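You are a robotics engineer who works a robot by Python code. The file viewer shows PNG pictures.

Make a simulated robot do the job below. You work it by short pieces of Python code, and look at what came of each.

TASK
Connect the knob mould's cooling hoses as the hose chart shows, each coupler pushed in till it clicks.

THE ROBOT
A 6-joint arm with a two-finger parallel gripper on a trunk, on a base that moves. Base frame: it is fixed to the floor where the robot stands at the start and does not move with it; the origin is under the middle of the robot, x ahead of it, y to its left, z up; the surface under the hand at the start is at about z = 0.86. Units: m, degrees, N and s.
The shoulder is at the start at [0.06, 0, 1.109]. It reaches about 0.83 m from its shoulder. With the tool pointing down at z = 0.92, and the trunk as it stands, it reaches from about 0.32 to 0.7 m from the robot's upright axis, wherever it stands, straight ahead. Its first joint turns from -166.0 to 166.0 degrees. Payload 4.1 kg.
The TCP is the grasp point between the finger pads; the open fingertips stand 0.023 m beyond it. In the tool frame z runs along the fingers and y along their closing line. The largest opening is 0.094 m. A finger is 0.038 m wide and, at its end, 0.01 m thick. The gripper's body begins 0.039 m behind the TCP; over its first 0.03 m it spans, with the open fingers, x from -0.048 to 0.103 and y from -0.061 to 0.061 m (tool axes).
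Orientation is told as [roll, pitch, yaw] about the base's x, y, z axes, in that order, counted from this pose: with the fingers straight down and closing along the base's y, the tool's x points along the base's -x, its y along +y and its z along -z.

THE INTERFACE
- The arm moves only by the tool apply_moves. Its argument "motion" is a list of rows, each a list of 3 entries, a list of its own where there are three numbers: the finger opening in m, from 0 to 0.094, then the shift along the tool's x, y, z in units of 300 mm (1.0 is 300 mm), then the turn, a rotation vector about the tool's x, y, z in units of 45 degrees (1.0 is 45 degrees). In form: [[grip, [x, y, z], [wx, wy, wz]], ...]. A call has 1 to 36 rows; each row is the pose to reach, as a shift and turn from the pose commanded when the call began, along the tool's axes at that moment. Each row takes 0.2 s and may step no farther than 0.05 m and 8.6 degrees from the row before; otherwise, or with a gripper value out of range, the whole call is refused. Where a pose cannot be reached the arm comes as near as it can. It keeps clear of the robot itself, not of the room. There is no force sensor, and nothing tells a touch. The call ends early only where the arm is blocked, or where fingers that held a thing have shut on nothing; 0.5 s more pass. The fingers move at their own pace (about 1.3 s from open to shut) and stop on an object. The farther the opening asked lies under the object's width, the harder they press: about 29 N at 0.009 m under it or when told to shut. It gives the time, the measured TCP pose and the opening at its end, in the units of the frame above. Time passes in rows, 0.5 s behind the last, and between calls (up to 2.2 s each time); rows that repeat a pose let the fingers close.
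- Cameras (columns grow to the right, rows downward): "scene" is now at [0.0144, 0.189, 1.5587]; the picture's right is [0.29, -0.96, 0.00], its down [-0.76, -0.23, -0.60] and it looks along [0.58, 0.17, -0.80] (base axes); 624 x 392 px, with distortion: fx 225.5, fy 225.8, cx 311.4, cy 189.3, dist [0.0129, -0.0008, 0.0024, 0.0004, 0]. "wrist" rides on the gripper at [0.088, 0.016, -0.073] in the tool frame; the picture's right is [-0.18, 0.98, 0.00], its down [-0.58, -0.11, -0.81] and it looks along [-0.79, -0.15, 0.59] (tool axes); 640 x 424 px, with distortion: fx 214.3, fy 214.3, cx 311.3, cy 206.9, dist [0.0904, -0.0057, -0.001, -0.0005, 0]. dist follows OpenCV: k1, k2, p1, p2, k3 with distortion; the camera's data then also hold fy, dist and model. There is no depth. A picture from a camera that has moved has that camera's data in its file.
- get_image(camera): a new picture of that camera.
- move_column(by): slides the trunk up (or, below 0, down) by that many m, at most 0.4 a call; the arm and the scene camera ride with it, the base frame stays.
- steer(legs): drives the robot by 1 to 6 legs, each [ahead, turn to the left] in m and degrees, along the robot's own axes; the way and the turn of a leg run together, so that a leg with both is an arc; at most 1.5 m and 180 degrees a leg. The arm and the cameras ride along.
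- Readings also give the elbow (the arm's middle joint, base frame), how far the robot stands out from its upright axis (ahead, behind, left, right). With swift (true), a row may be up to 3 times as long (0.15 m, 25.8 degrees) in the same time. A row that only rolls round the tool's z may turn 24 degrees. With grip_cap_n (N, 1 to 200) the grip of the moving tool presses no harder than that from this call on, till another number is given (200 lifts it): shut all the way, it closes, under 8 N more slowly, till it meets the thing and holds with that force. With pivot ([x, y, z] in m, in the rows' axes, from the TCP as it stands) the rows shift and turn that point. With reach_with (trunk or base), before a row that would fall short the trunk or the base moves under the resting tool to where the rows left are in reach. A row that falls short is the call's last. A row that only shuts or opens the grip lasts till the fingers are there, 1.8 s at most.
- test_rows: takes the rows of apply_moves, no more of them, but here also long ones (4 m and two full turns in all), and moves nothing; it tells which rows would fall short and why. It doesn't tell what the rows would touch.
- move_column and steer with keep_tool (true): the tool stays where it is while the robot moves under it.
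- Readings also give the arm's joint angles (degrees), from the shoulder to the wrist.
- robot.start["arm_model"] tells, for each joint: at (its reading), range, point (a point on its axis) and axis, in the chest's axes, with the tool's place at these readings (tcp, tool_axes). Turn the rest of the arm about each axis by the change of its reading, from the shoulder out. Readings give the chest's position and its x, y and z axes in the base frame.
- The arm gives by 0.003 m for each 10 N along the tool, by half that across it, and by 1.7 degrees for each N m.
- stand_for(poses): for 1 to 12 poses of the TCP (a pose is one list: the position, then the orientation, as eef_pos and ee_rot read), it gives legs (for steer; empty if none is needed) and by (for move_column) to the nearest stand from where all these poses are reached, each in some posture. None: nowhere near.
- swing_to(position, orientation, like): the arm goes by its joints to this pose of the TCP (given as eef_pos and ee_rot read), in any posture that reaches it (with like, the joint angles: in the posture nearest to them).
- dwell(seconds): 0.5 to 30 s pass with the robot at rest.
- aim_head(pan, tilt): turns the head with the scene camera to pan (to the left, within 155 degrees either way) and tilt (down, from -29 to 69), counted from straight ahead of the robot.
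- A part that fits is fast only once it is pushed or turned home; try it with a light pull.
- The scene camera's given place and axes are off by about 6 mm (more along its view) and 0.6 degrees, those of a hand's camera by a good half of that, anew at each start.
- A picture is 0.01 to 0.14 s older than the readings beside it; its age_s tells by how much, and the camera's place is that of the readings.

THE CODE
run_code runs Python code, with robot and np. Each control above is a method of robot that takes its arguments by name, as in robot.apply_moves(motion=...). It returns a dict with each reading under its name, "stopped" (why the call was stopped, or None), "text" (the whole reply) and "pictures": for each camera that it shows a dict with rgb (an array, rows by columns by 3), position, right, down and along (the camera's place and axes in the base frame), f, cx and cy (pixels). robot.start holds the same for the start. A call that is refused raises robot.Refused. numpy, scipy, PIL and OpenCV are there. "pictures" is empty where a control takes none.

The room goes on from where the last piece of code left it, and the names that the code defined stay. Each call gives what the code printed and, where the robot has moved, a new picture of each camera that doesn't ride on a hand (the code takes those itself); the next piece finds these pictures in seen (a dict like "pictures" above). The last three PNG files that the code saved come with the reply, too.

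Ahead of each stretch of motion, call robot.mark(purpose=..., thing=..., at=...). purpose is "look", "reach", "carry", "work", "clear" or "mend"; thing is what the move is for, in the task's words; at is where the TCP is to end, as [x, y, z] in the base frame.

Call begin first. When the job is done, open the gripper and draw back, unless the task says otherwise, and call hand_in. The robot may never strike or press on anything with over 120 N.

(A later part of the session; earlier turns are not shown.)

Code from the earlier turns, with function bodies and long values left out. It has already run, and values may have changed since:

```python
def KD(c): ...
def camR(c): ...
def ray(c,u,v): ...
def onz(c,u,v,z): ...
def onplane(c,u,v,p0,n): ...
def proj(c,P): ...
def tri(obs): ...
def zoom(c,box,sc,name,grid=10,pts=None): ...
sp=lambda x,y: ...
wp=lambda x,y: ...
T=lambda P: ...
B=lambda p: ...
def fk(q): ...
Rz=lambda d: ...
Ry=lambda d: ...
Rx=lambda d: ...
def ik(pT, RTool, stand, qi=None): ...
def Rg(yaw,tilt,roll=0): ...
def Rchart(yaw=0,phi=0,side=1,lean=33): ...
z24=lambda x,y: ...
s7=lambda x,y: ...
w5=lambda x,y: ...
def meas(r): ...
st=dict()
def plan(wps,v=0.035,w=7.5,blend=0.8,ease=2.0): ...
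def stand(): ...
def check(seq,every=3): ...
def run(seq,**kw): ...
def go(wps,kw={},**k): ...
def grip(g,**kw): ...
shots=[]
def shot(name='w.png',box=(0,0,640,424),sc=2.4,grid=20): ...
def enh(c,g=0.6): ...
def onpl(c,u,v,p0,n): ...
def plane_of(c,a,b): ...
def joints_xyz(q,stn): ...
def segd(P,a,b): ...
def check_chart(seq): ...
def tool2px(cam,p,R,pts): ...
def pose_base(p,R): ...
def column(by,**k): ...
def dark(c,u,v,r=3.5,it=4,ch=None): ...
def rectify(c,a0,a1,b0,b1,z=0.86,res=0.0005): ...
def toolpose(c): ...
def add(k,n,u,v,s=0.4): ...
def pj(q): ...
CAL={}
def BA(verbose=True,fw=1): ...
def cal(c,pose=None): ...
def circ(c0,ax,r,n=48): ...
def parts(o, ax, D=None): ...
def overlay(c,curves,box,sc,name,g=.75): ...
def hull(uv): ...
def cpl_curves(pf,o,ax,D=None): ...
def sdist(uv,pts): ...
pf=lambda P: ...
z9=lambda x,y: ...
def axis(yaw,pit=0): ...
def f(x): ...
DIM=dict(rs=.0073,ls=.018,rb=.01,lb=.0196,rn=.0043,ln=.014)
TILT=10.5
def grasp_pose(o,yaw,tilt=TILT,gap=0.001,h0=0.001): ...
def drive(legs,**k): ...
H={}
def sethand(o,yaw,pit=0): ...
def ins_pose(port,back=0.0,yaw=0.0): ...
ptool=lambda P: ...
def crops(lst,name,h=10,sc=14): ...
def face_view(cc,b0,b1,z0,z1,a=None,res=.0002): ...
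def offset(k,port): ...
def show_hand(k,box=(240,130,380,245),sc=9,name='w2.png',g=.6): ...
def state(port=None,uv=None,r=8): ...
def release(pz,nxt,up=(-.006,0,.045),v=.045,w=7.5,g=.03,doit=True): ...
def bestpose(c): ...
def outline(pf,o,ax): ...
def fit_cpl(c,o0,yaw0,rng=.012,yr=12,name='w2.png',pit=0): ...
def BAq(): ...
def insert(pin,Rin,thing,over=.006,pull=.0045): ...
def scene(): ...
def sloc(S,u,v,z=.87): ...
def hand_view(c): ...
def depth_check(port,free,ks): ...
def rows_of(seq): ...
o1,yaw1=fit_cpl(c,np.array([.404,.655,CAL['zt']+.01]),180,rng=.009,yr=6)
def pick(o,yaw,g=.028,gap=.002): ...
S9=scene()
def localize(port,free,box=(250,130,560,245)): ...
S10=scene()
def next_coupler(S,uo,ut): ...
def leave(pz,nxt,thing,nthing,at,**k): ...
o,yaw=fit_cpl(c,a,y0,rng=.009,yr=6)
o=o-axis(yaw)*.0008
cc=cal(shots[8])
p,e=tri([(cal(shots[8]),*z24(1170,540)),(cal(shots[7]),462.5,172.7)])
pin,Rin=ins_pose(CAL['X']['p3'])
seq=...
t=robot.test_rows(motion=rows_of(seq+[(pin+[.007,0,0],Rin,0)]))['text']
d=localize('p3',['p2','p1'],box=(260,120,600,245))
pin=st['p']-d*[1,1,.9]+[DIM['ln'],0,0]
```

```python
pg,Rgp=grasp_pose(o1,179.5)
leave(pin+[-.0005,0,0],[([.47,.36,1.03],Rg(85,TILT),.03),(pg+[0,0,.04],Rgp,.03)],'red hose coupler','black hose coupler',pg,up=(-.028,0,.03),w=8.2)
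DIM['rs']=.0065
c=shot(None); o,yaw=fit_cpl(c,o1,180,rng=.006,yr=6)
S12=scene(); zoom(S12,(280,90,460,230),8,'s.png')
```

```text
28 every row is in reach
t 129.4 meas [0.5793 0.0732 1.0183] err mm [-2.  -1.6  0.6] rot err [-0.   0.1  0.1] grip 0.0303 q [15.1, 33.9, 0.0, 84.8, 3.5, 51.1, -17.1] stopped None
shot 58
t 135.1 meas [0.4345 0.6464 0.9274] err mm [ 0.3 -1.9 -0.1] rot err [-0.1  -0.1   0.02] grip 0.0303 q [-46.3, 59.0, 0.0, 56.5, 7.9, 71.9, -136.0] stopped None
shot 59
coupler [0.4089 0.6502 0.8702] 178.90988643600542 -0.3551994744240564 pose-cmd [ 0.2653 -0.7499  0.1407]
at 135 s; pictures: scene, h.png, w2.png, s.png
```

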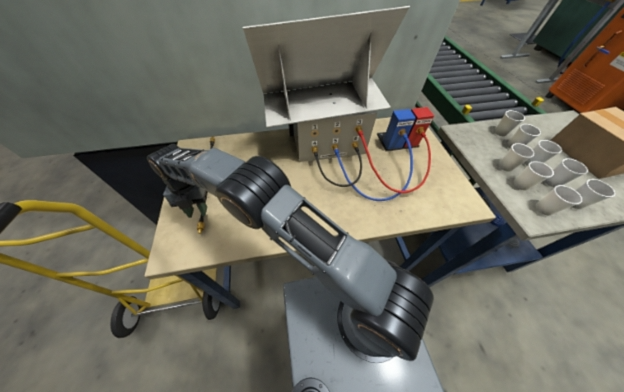

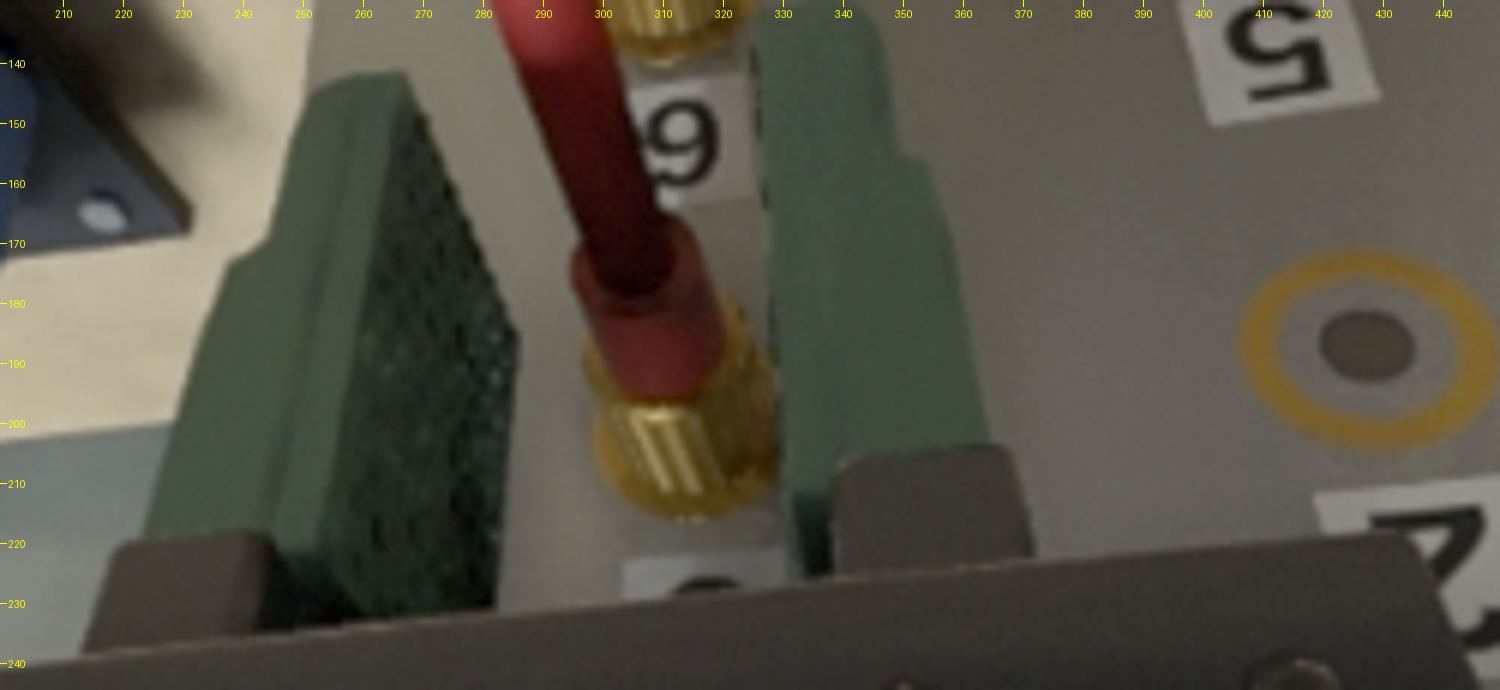

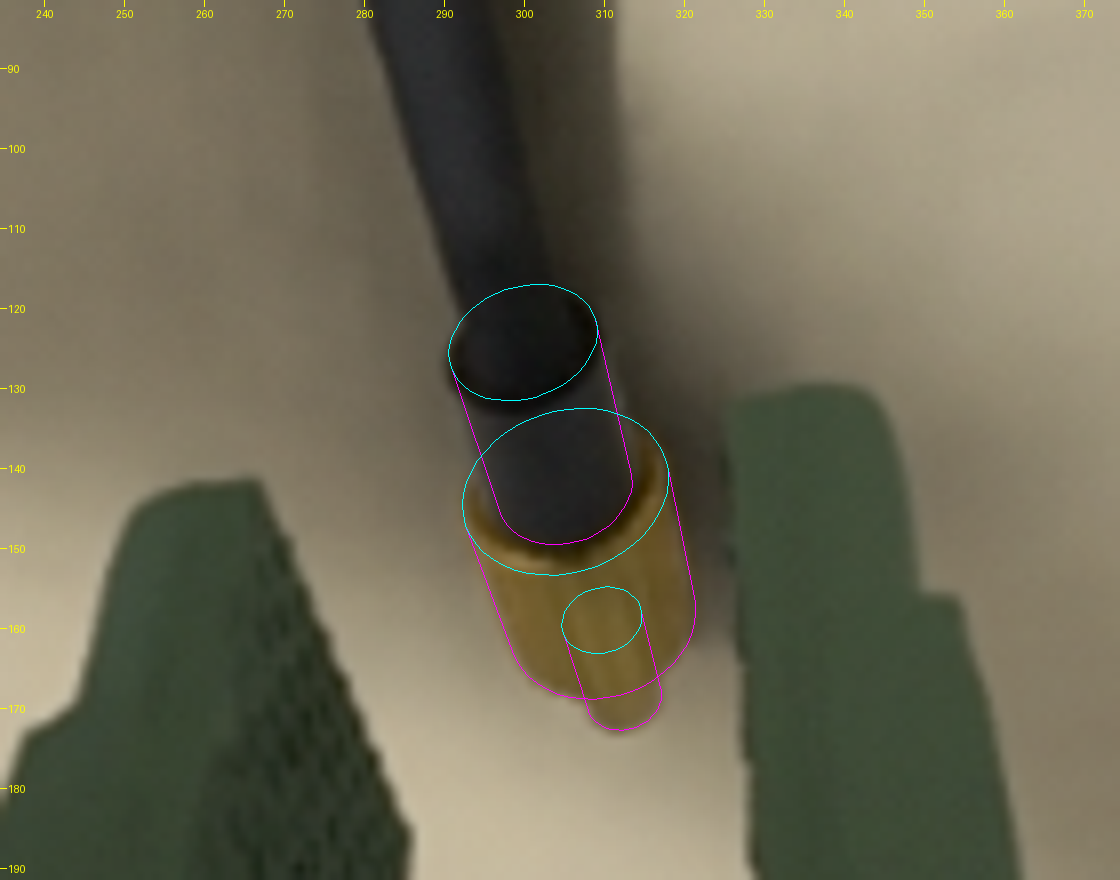

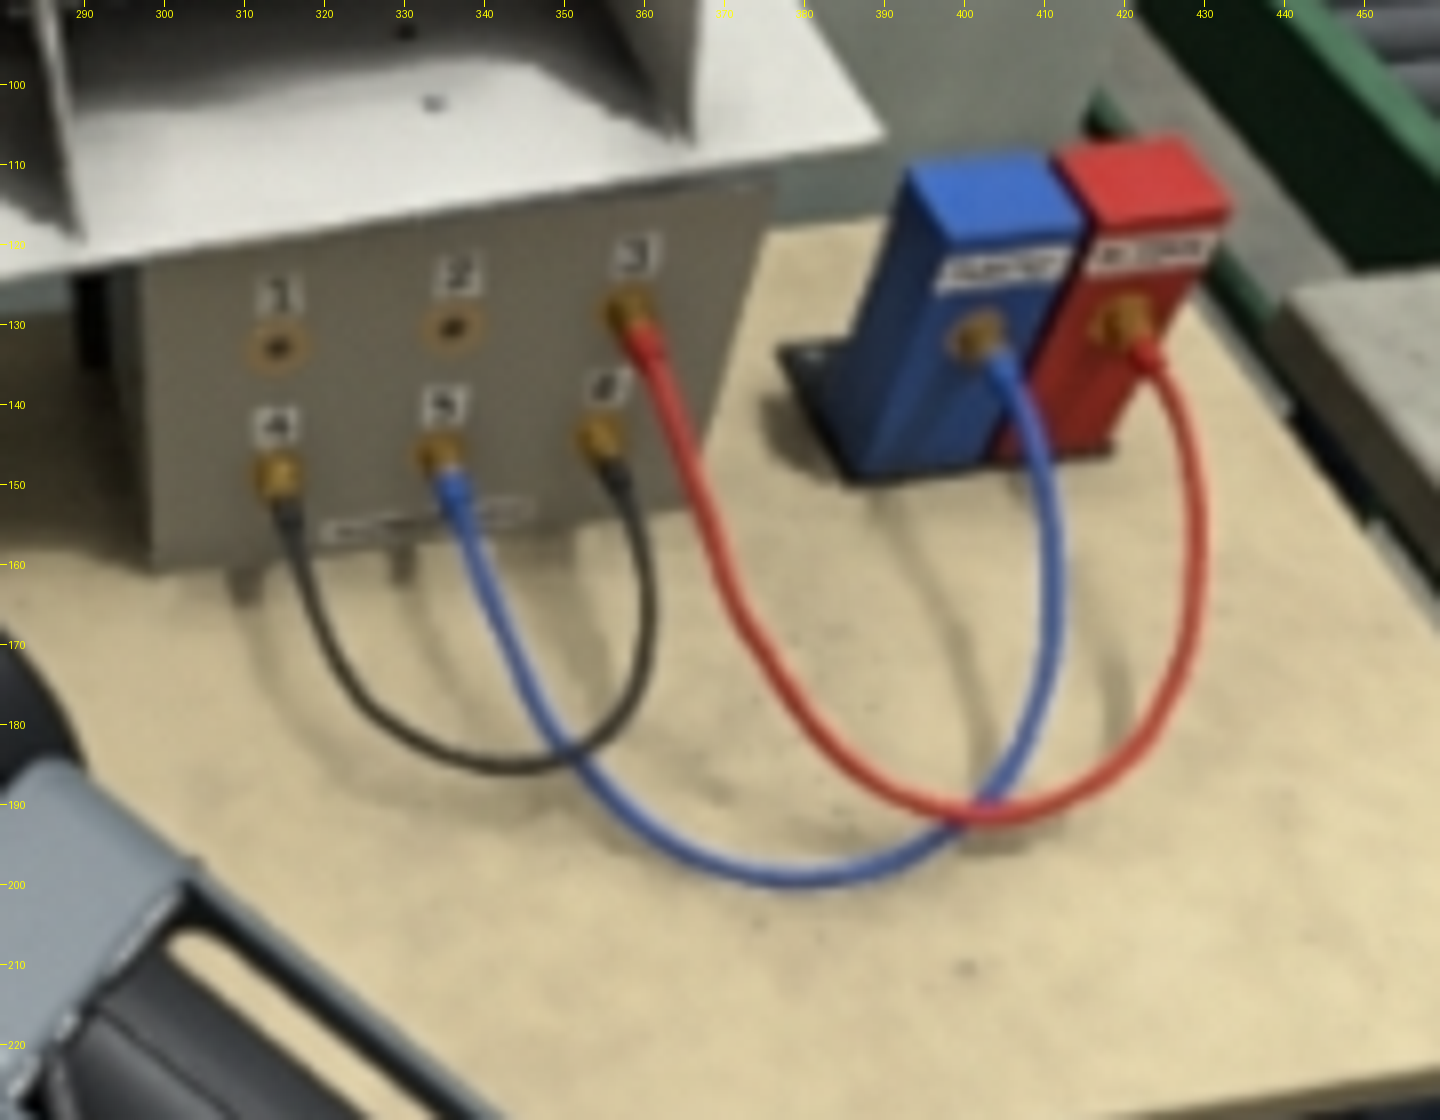

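```python
o=o+axis(yaw)*.0004
pick(o,yaw,gap=.002)
```

```text
t 137.4 meas [0.4325 0.6502 0.8868] err mm [-0.7 -0.3 -0.4] rot err [-0.   -0.1  -0.01] grip 0.0133 q [-46.6, 63.1, 0.0, 55.9, 8.2, 68.4, -135.8] stopped None
shot 60
in hand [-0.021   0.      0.0209] 10.399999999999997
at 137 s; pictures: scene, h.png
```

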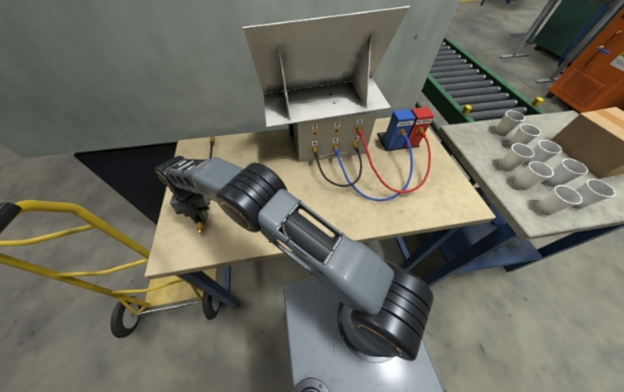

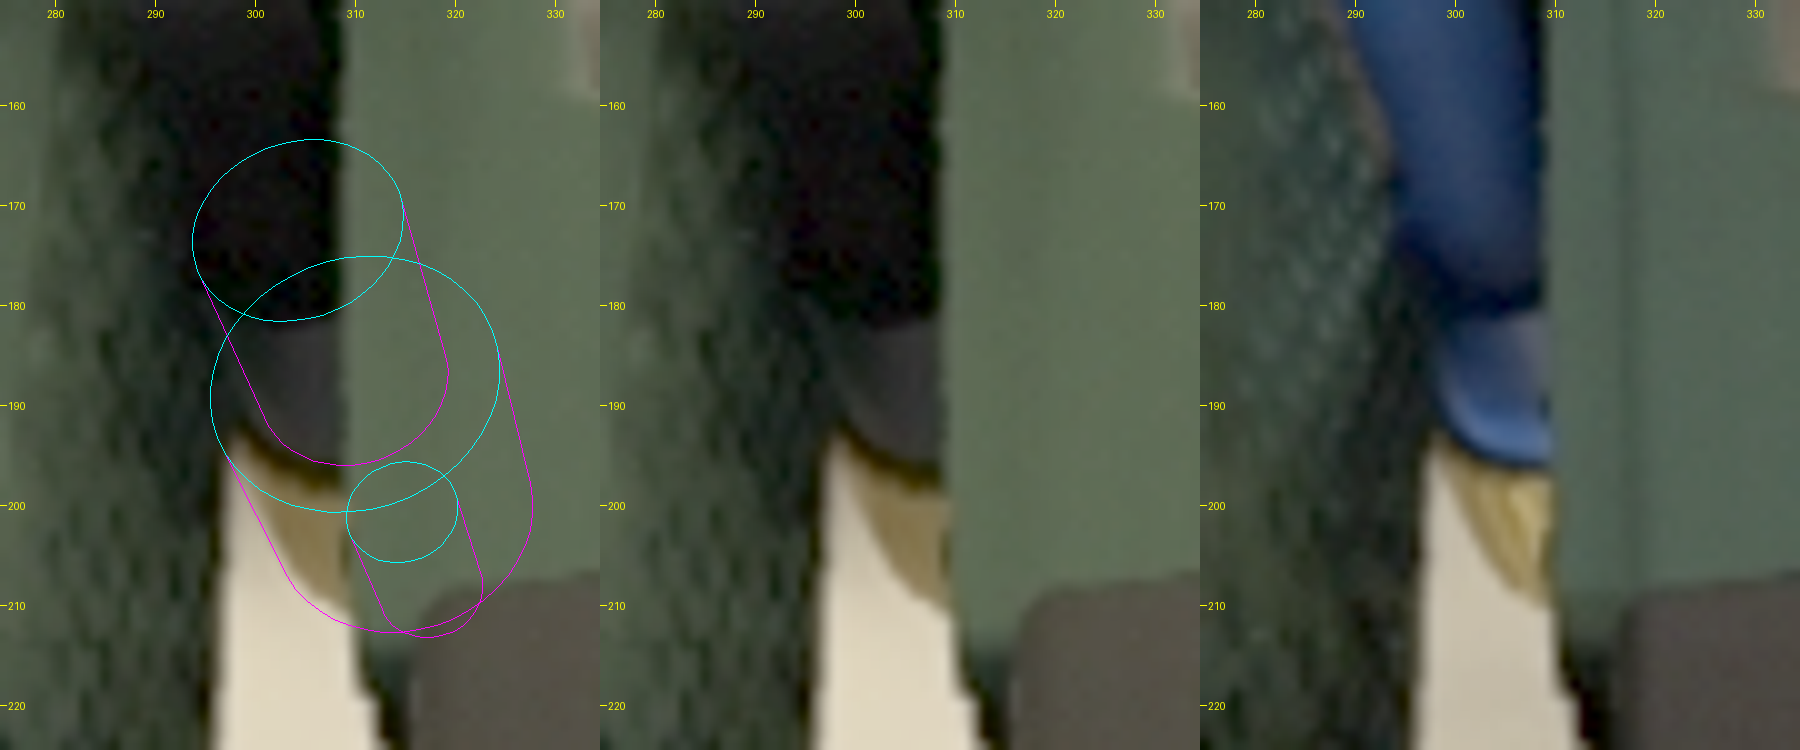

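```python
H['o']=np.array([-.0215,0,.0208])
pin,Rin=ins_pose(CAL['X']['p2']); print(pin)
sA=plan([(st['p']+[0,-.015,.10],Rg(175,TILT),0.0),([.425,.56,1.25],Rg(140,TILT))],v=.044,w=8.3,ease=1.5)
sv=dict(st); st['p'],st['R'],st['g']=sA[-1]
sB=plan([([.46,.57,1.27],Rg(92,TILT),0.0),([.53,.51,1.262],Rg(10,TILT)),([.54,.42,1.21],Rg(-12,TILT)),([.535,.30,1.115],Rg(-20,TILT)),([.53,.19,1.045],Rg(-10,TILT)),(pin+[-.048,.003,.004],Rg(-1,TILT)),(pin-[.02,0,0],Rin,0.0,.022)],v=.046,w=8.3,blend=.7,ease=1.5)
st.update(sv); print(len(sA),len(sB))
t=robot.test_rows(motion=rows_of((sA+sB)[::2]+[sB[-1]]))['text']; print(t); assert 'every row' in t
robot.mark(purpose='carry',thing='black hose coupler to port 2',at=[float(x) for x in B(pin)])
run(sA); run(sB); c=shot(); hand_view(c)
d=localize('p2',['p1'],box=(190,120,450,245))
```

```text
[0.5827 0.154  1.0165]
11 29
every row is in reach
t 140.1 meas [0.4242 0.5582 1.2497] err mm [-0.8 -1.8 -0.3] rot err [-0.08  0.06 -0.28] grip 0.0133 q [-39.4, 31.3, 0.0, 48.9, 10.5, 101.5, -98.5] stopped None
t 146.4 meas [0.5618 0.1526 1.0167] err mm [-0.9 -1.4  0.2] rot err [-0.1  -0.    0.08] grip 0.0133 q [6.5, 28.5, 0.0, 93.9, 1.5, 47.2, -7.4] stopped None
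shot 61
p1 [422.5 200.6] [421.06 202.22]
  res W0 s8 [-0.3552  1.5512]
cost 43.155360720965646 437 dp [-1.0383  4.5123 -2.4802] [0.3863 0.259  0.6582] dr [-0.2084  0.083   0.1137] [0.0702 0.0958 0.0972] zt 0.8604958970746225 0.0007834748118430471 df [-0.7189  0.8641 -0.2475]
tip-port mm [-6.0563  0.1384 -0.7736] yaw,pitch [-0.0175 -0.0839]
at 146 s; pictures: scene, w.png, h.png, w2.png
```

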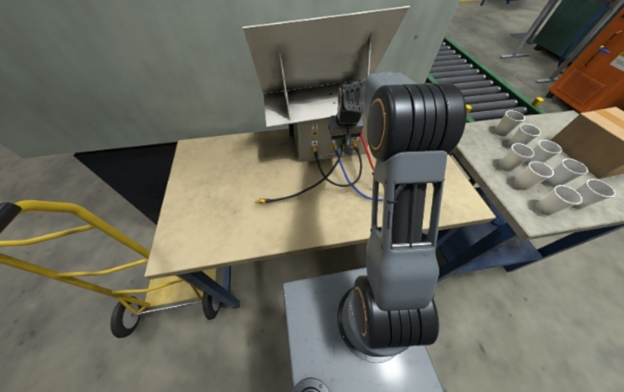

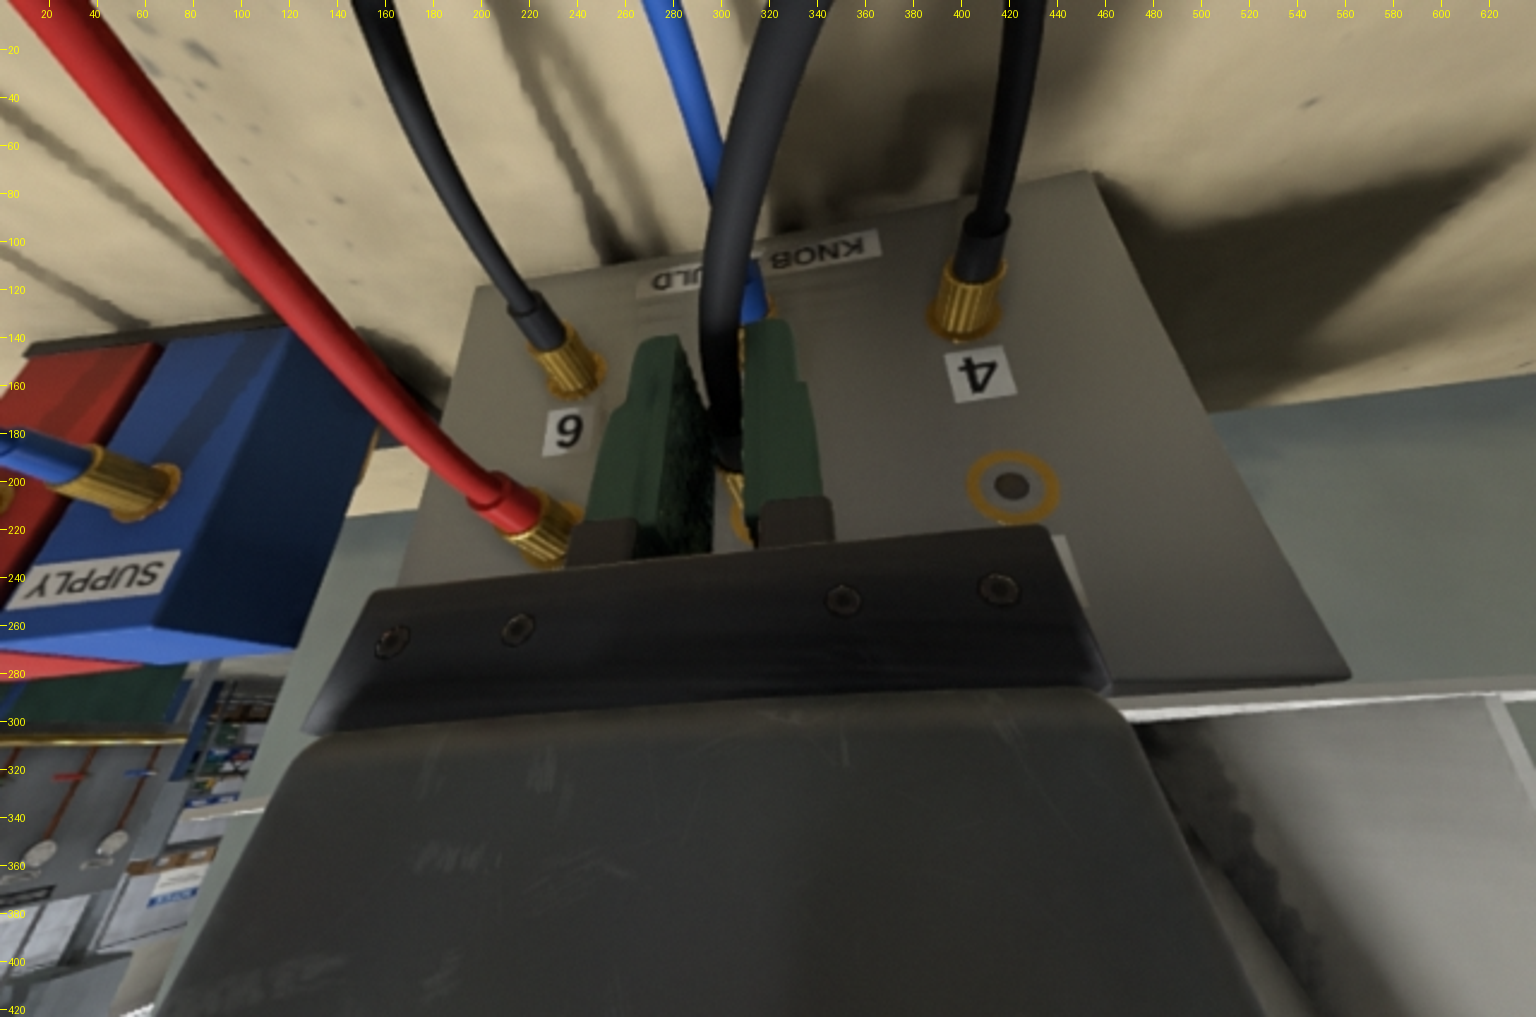

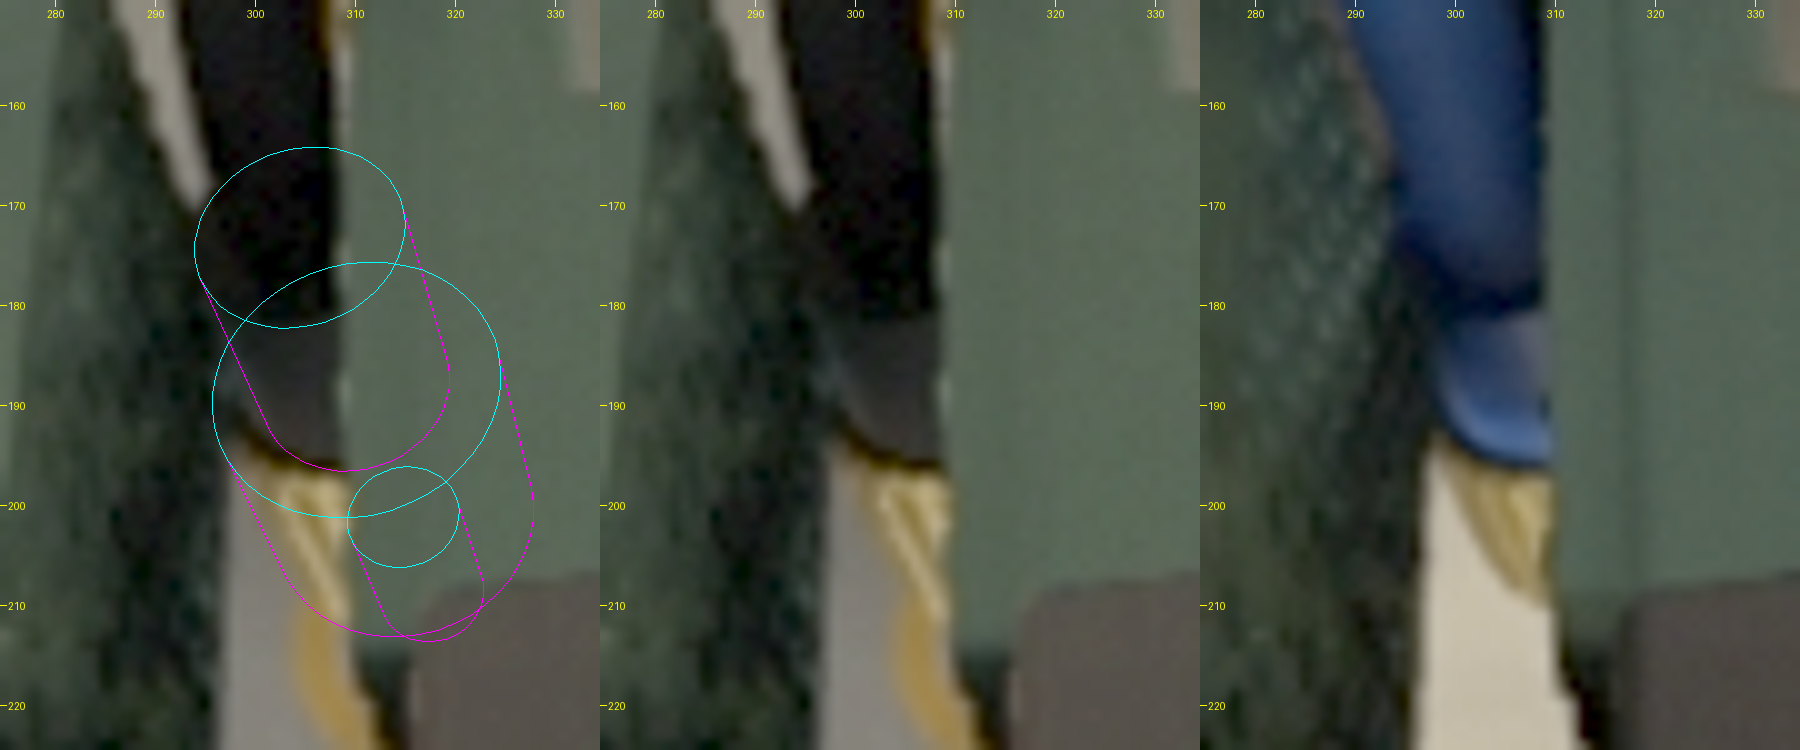

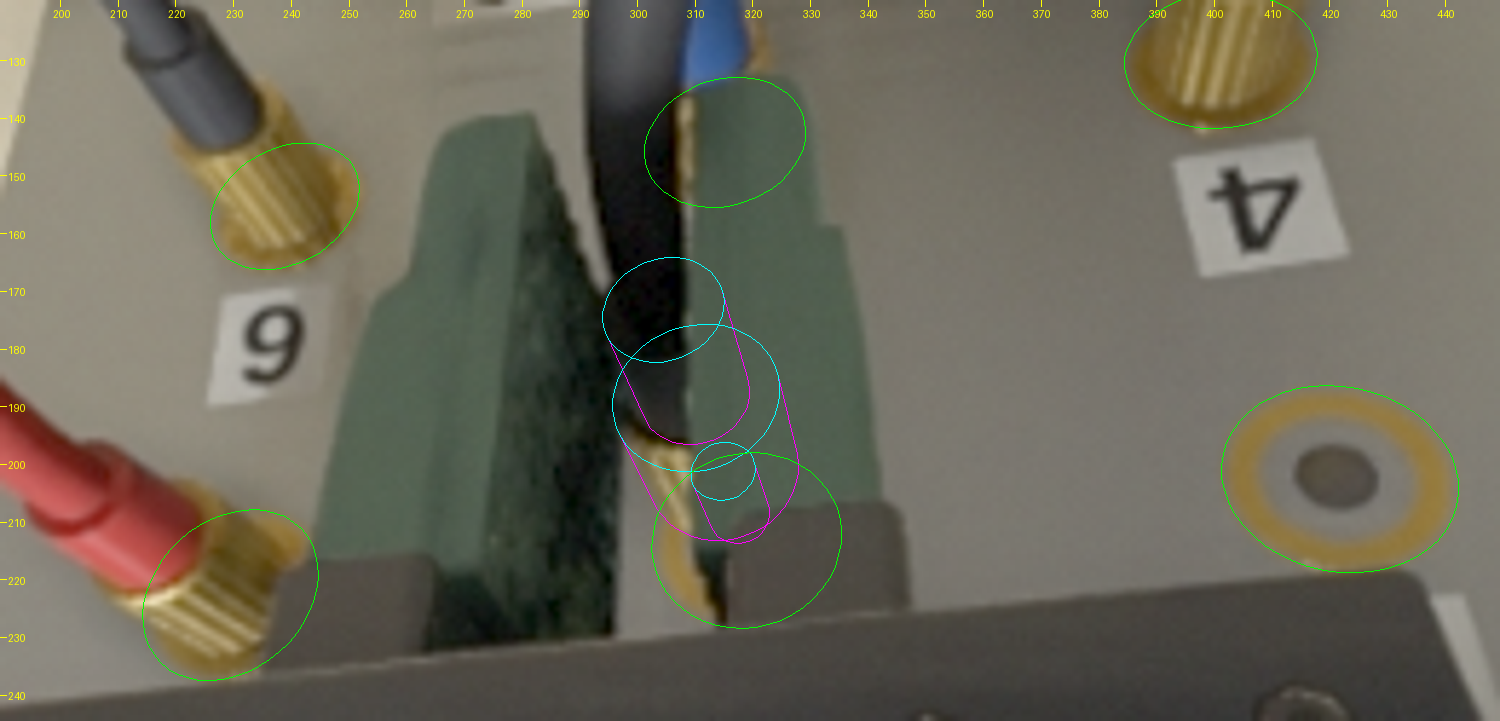

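```python
pin=st['p']-d*[1,1,.8]+[DIM['ln'],0,0]
insert(pin,Rin,'black hose coupler into port 2',pull=.0055)
depth_check('p2',['p1'],[-2,-1]);
S13=scene(); zoom(S13,(240,160,330,225),12,'s.png',grid=5)
```

```text
t 147.4 meas [0.5733 0.1544 1.0165] err mm [-3.4  0.5 -0.6] rot err [0.1  0.4  0.12] grip 0.0133 q [6.4, 30.7, 0.0, 90.3, 1.4, 49.2, -7.2] stopped None
shot 62
entry err [-3.6045  0.8314 -0.0954]
t 148.2 meas [0.5822 0.1536 1.0169] err mm [-6.5 -0.3 -0.2] rot err [-0.   0.8 -0. ] grip 0.0133 q [6.2, 32.6, 0.0, 87.3, 1.3, 50.6, -6.9] stopped None
shot 63
t 149.2 meas [0.582  0.1534 1.0168] err mm [ 4.8 -0.4 -0.3] rot err [ 0.  -0.4  0.2] grip 0.0133 q [6.3, 31.2, 0.0, 89.4, 1.5, 48.6, -7.4] stopped None
shot 64
pushed [-0.3972 -0.1577  0.162 ] pulled [-1.5151  0.1157 -0.3417]
63 p1 [429.1 188. ] [428.72 187.71]
64 p1 [427.8 188.4] [428.35 187.98]
  res W0 s8 [-0.3542  1.5509]
cost 44.54656108423992 453 dp [-1.0384  4.4862 -2.464 ] [0.3844 0.2574 0.6563] dr [-0.2097  0.0843  0.0993] [0.07   0.0957 0.0961] zt 0.8604324161130524 0.0007792116884978473 df [-0.7176  0.8614 -0.2354]
tip-port mm [13.4054 -0.0557  0.1691] yaw,pitch [-0.0265 -0.7163]
tip-port mm [12.4215 -0.1805  1.0191] yaw,pitch [0.186  0.4891]
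at 149 s; pictures: scene, h.png, s.png
```

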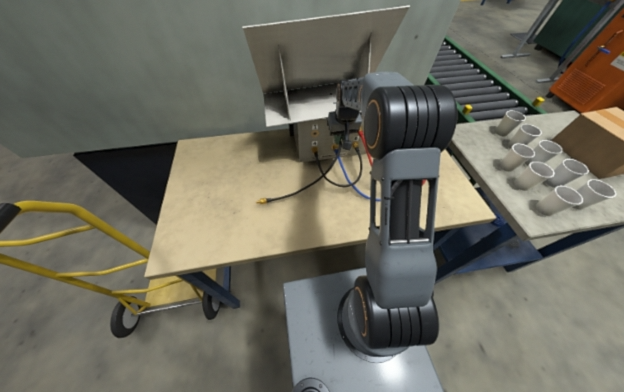

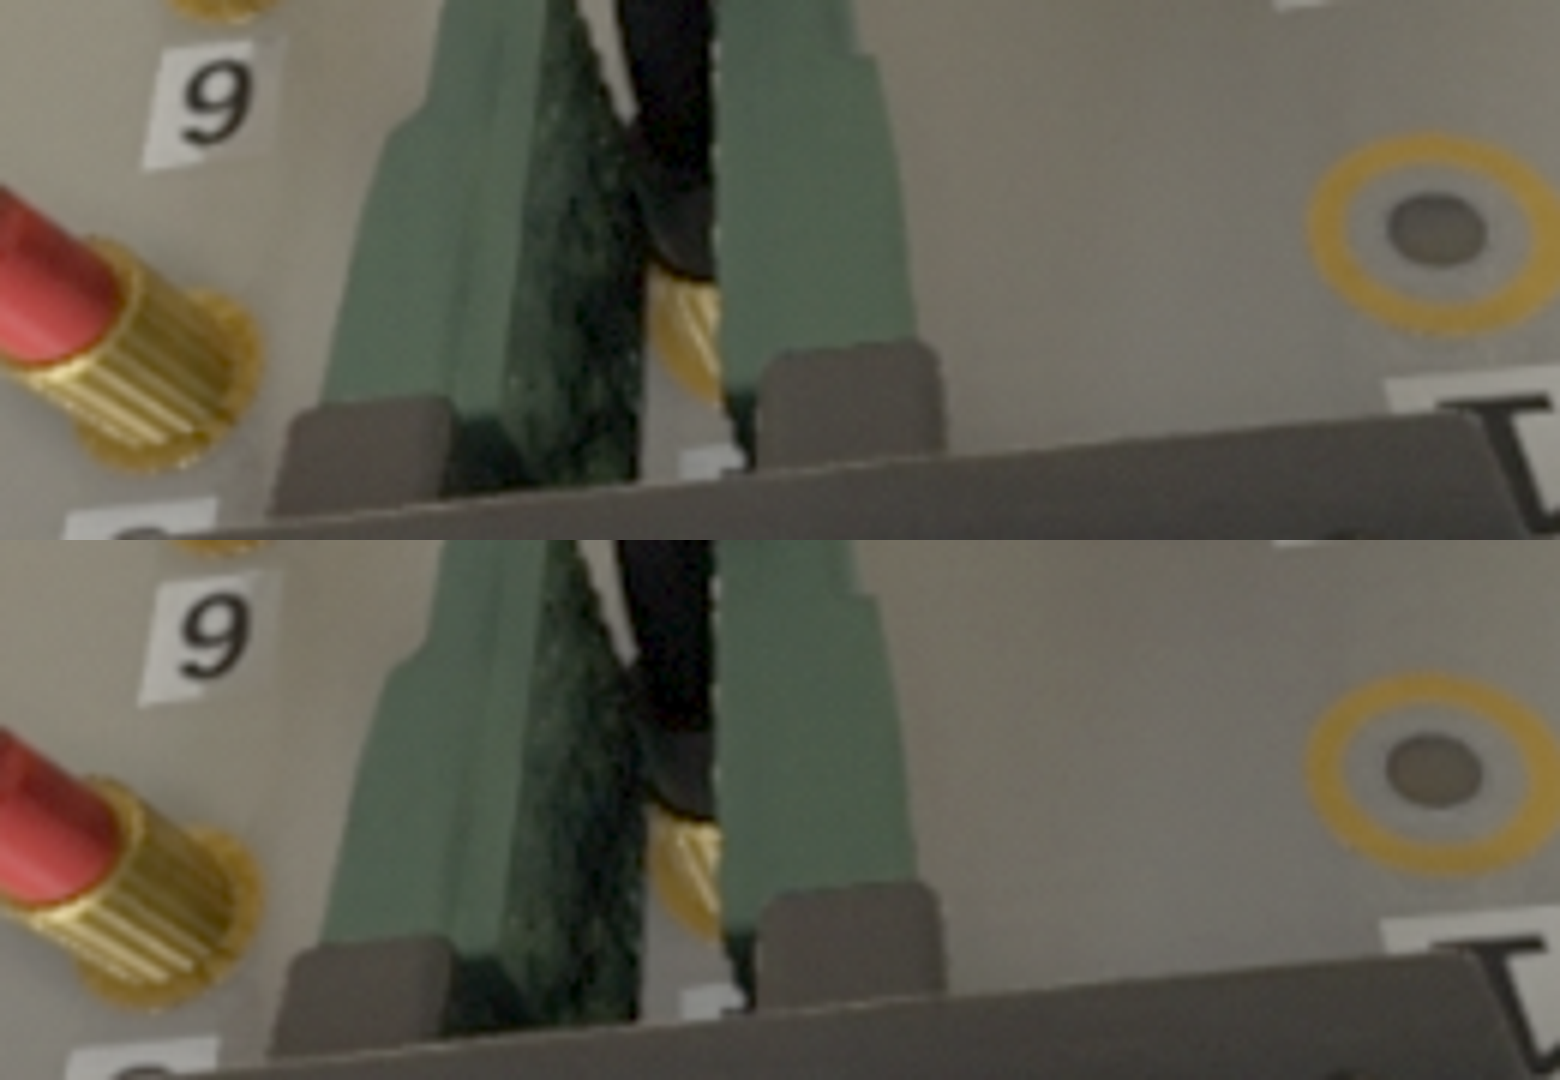

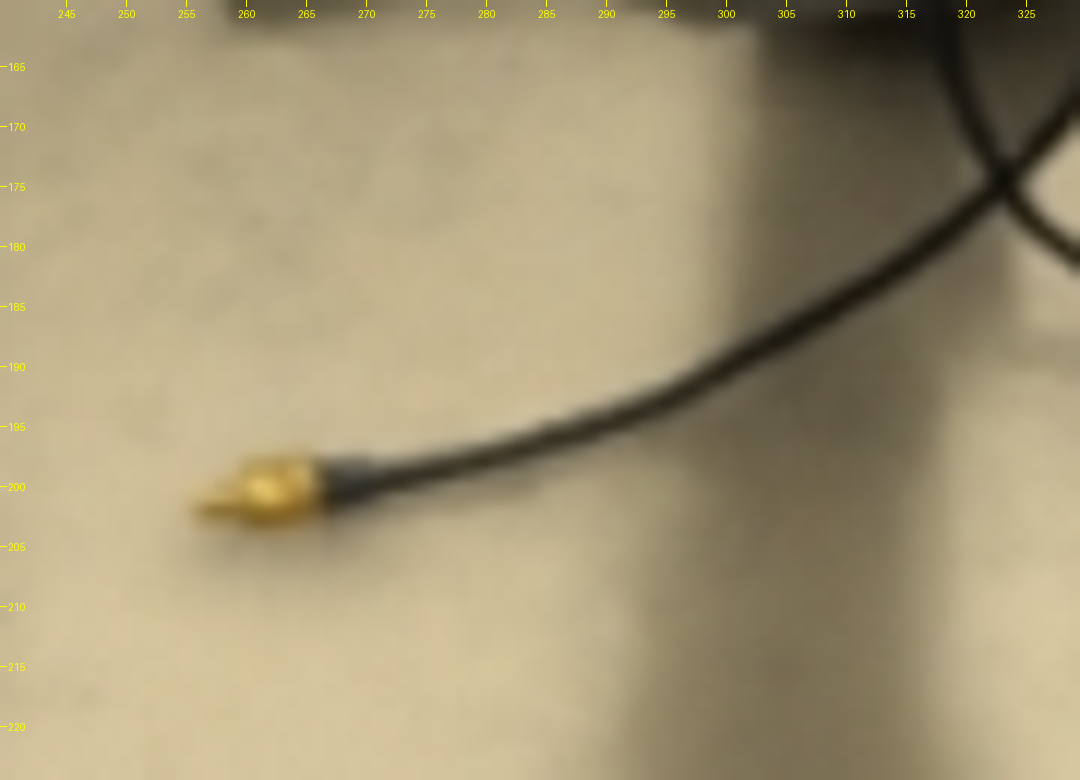

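```python
a,y0=next_coupler(S13,(266.2,200),(255.7,201.3)); a[0]-=.003; pg,Rgp=grasp_pose(a,y0)
leave(pin+[-.0007,0,0],[([.515,.28,1.03],Rg(45,TILT),.03),(pg+[0,0,.04],Rgp,.03)],'black hose coupler','black hose coupler',pg,up=(-.028,0,.03),w=8.2)
c=shot(); o,yaw=fit_cpl(c,a,y0,rng=.009,yr=6)
```

```text
[0.4634 0.4371 0.8704] 88.488315317517
17 every row is in reach
t 150.1 meas [0.5806 0.1537 1.0184] err mm [-1.4 -0.2  1.3] rot err [ 0.  -0.   0.2] grip 0.0304 q [6.3, 31.7, 0.0, 88.4, 1.5, 49.6, -7.3] stopped None
shot 65
t 153.6 meas [0.4592 0.4137 0.9275] err mm [-0.5  0.5 -0. ] rot err [ 0.2  -0.1   0.19] grip 0.0304 q [-22.7, 31.6, 0.0, 107.1, 15.8, 38.0, -78.2] stopped None
shot 66
coupler [0.4609 0.4359 0.8704] 89.97015840429032 -0.3484475488168544 pose-cmd [-0.3876 -0.1766  0.0938]
at 154 s; pictures: scene, h.png, w.png, w2.png
```

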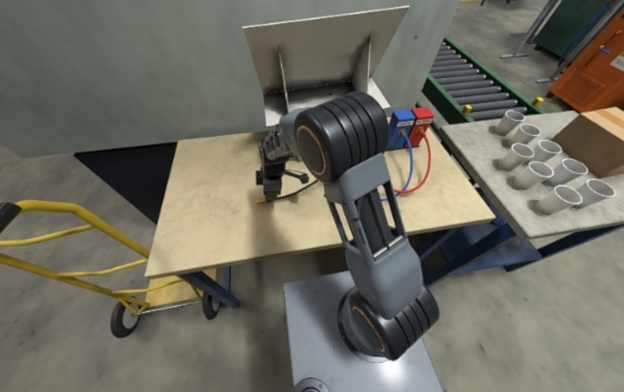

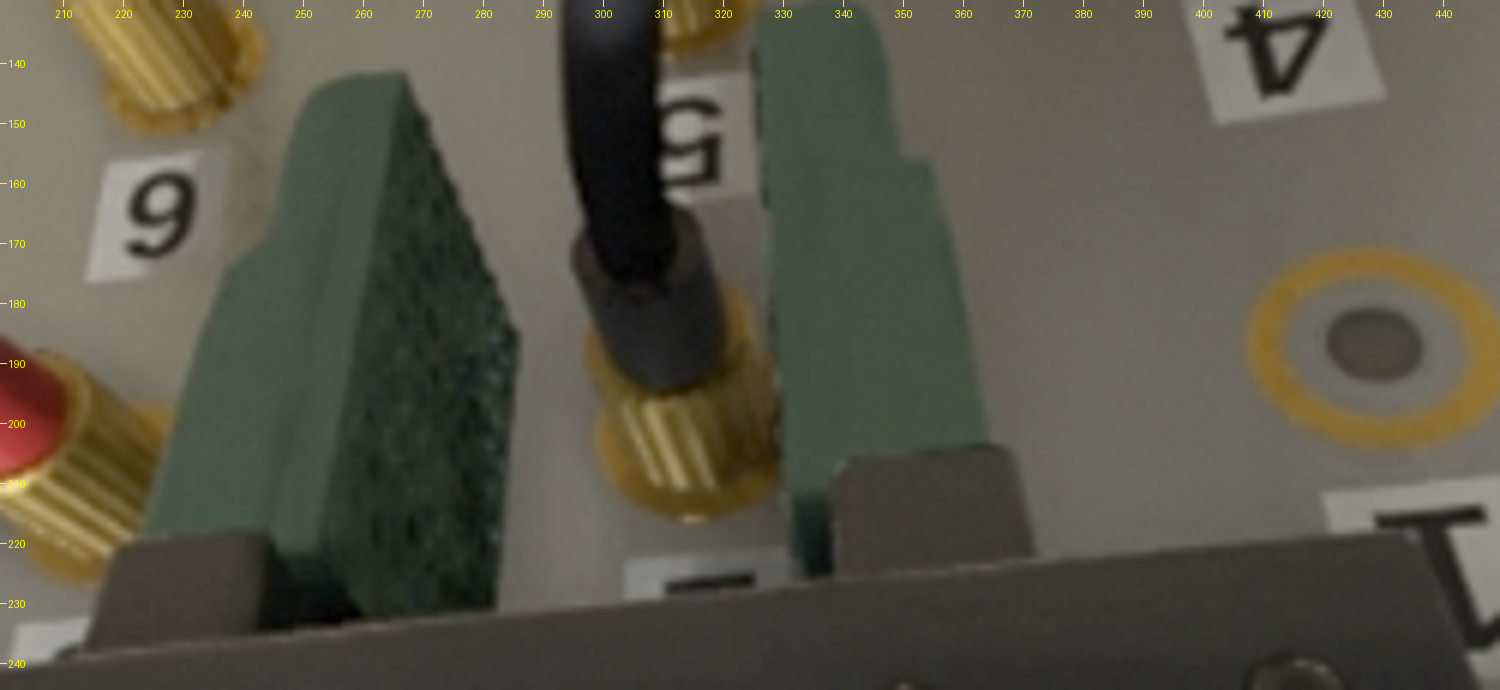

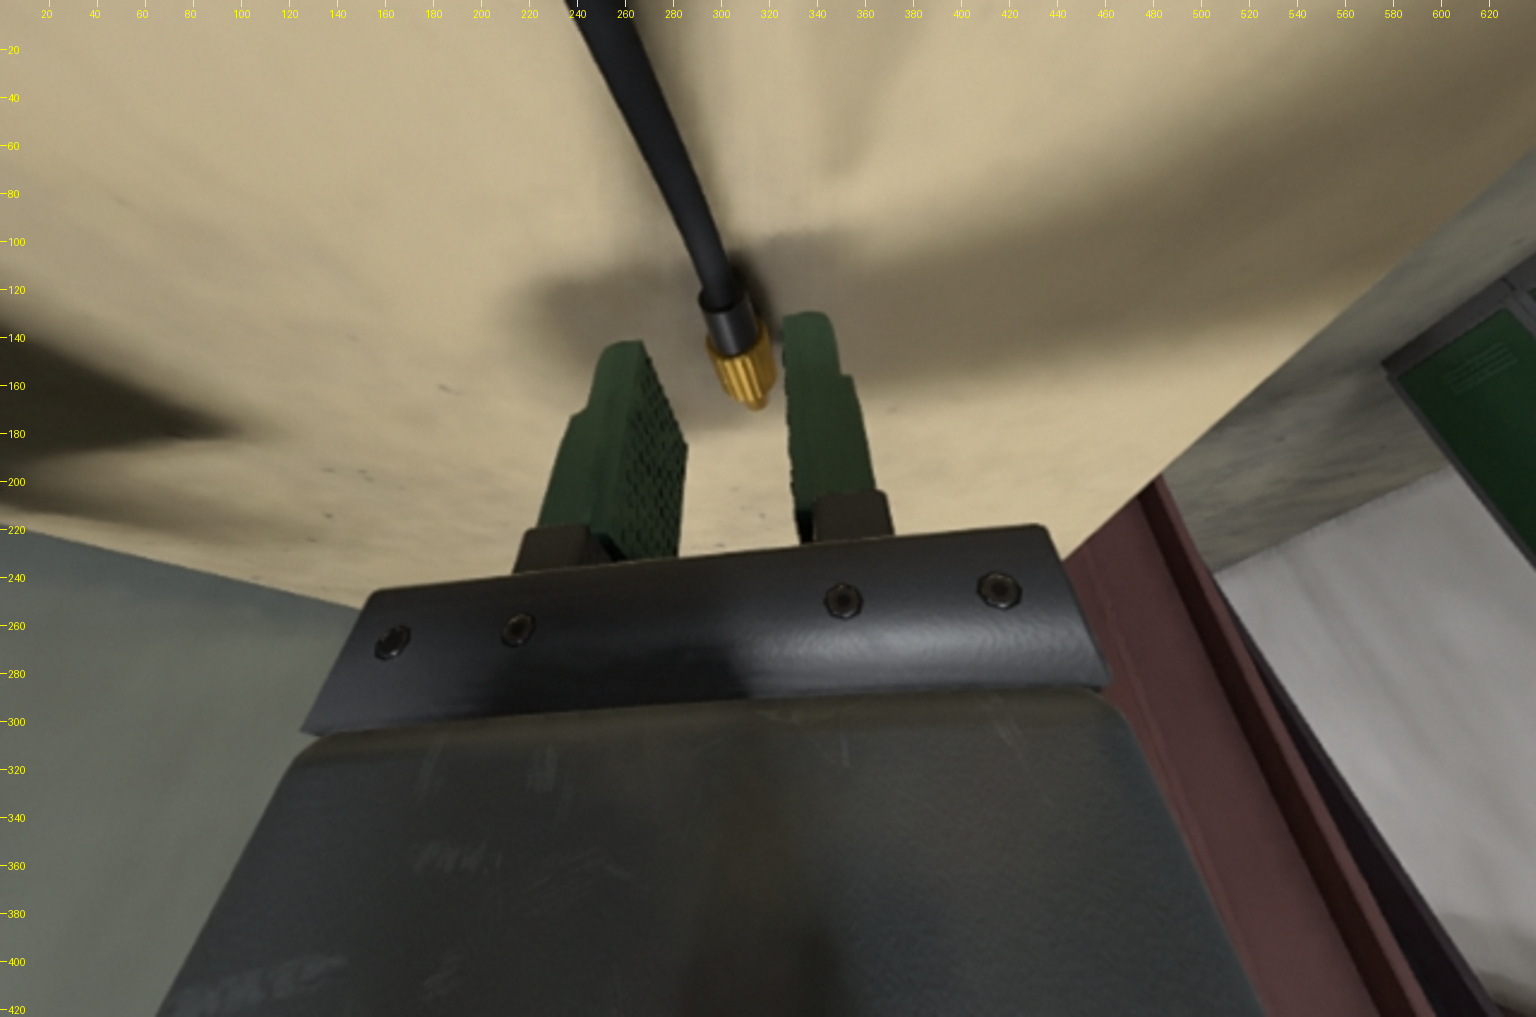

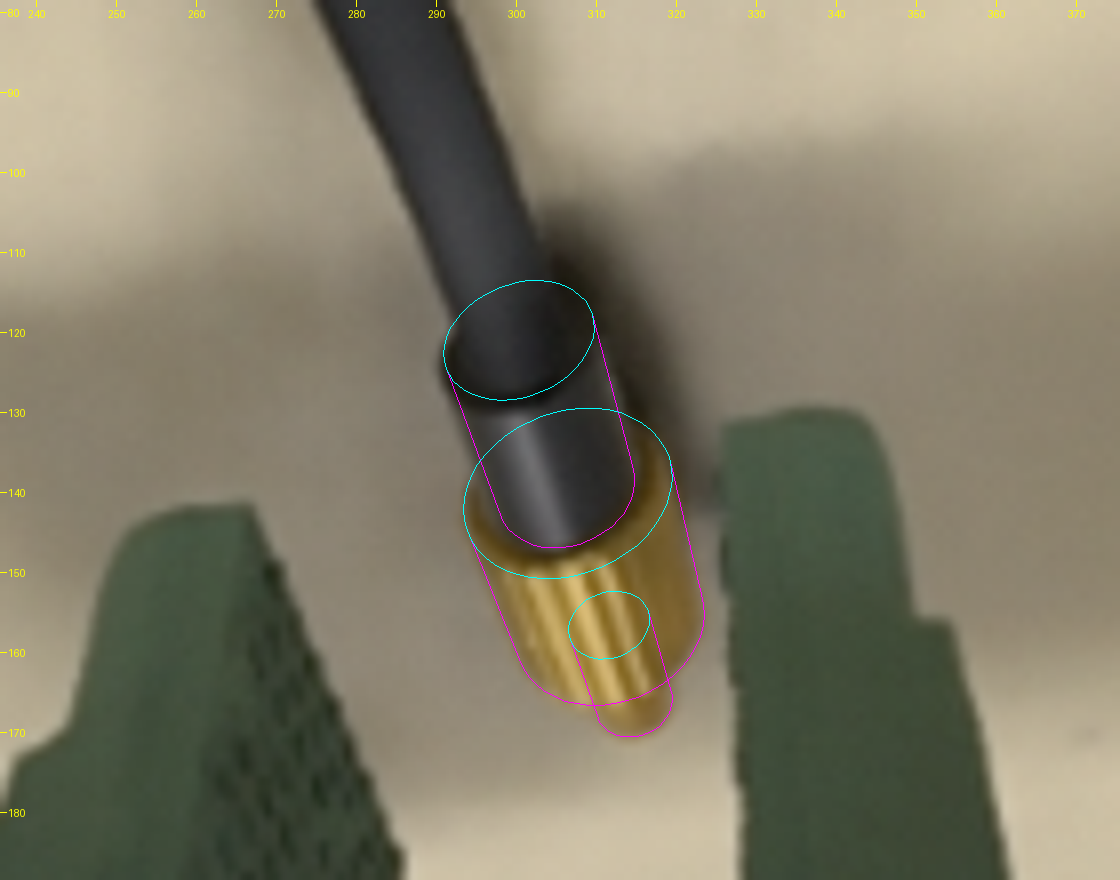

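```python
o=o+axis(yaw)*.0005
pick(o,yaw,gap=.0023)
```

```text
t 155.6 meas [0.4625 0.4115 0.8863] err mm [ 1.2  0.  -1. ] rot err [ 0.1  -0.1   0.01] grip 0.0133 q [-22.4, 37.2, 0.0, 106.4, 17.9, 33.6, -82.3] stopped None
shot 67
in hand [-0.0219  0.      0.0207] 10.600035415754746
at 156 s; pictures: scene, h.png
```

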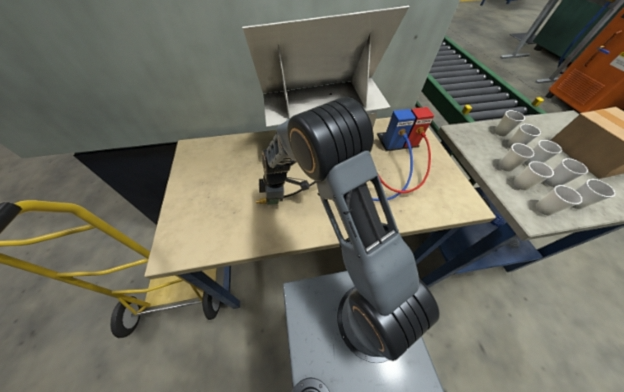

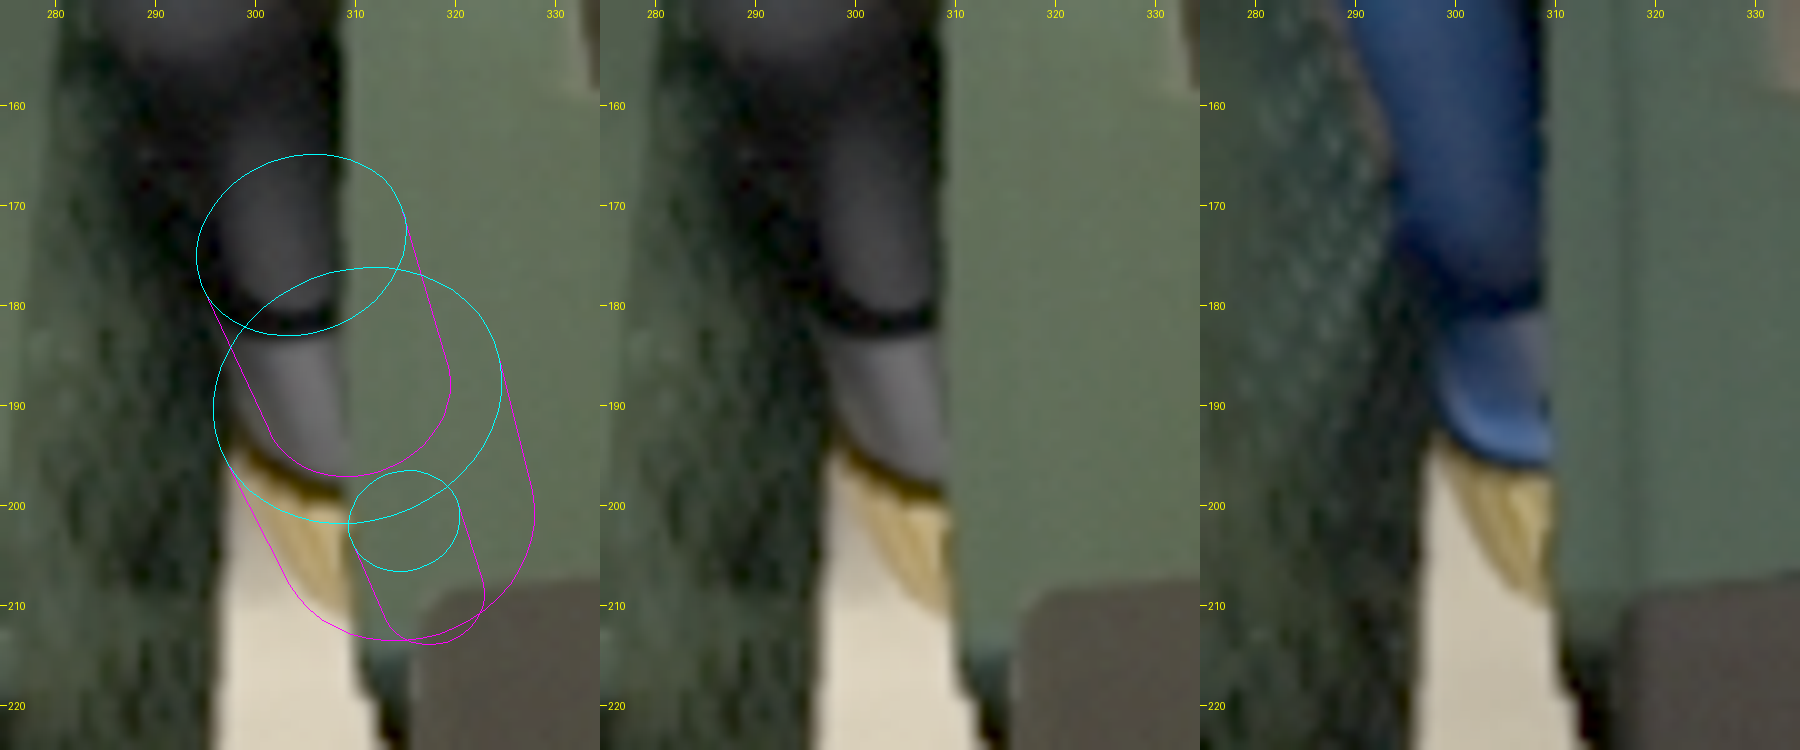

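```python
H['o']=np.array([-.022,0,.0207]); H['ax']=np.array([-np.cos(np.radians(11)),0,np.sin(np.radians(11))])
pin,Rin=ins_pose(CAL['X']['p1']); print(pin)
seq=plan([(st['p']+[.003,-.004,.045],Rg(85,TILT),0.0),([.49,.33,1.0],Rg(42,TILT)),(pin-[.05,-.006,0],Rg(2,TILT)),(pin-[.02,0,0],Rin,0.0,.022)],v=.04,w=8.2)
t=robot.test_rows(motion=rows_of(seq+[(pin+[.007,0,0],Rin,0)]))['text']; print(len(seq),t); assert 'every row' in t
robot.mark(purpose='carry',thing='black hose coupler to port 1',at=[float(x) for x in B(pin)])
run(seq); c=shot(); hand_view(c); show_hand(-1,box=(130,110,400,245),sc=5.6)
```

```text
[0.5825 0.234  1.0161]
15 every row is in reach
t 159.1 meas [0.5626 0.2335 1.016 ] err mm [ 0.1 -0.4 -0.1] rot err [-0.39 -0.2   0.12] grip 0.0133 q [-3.1, 27.8, 0.0, 95.2, -1.3, 45.9, 3.8] stopped None
shot 68
at 159 s; pictures: scene, w.png, h.png, w2.png
```

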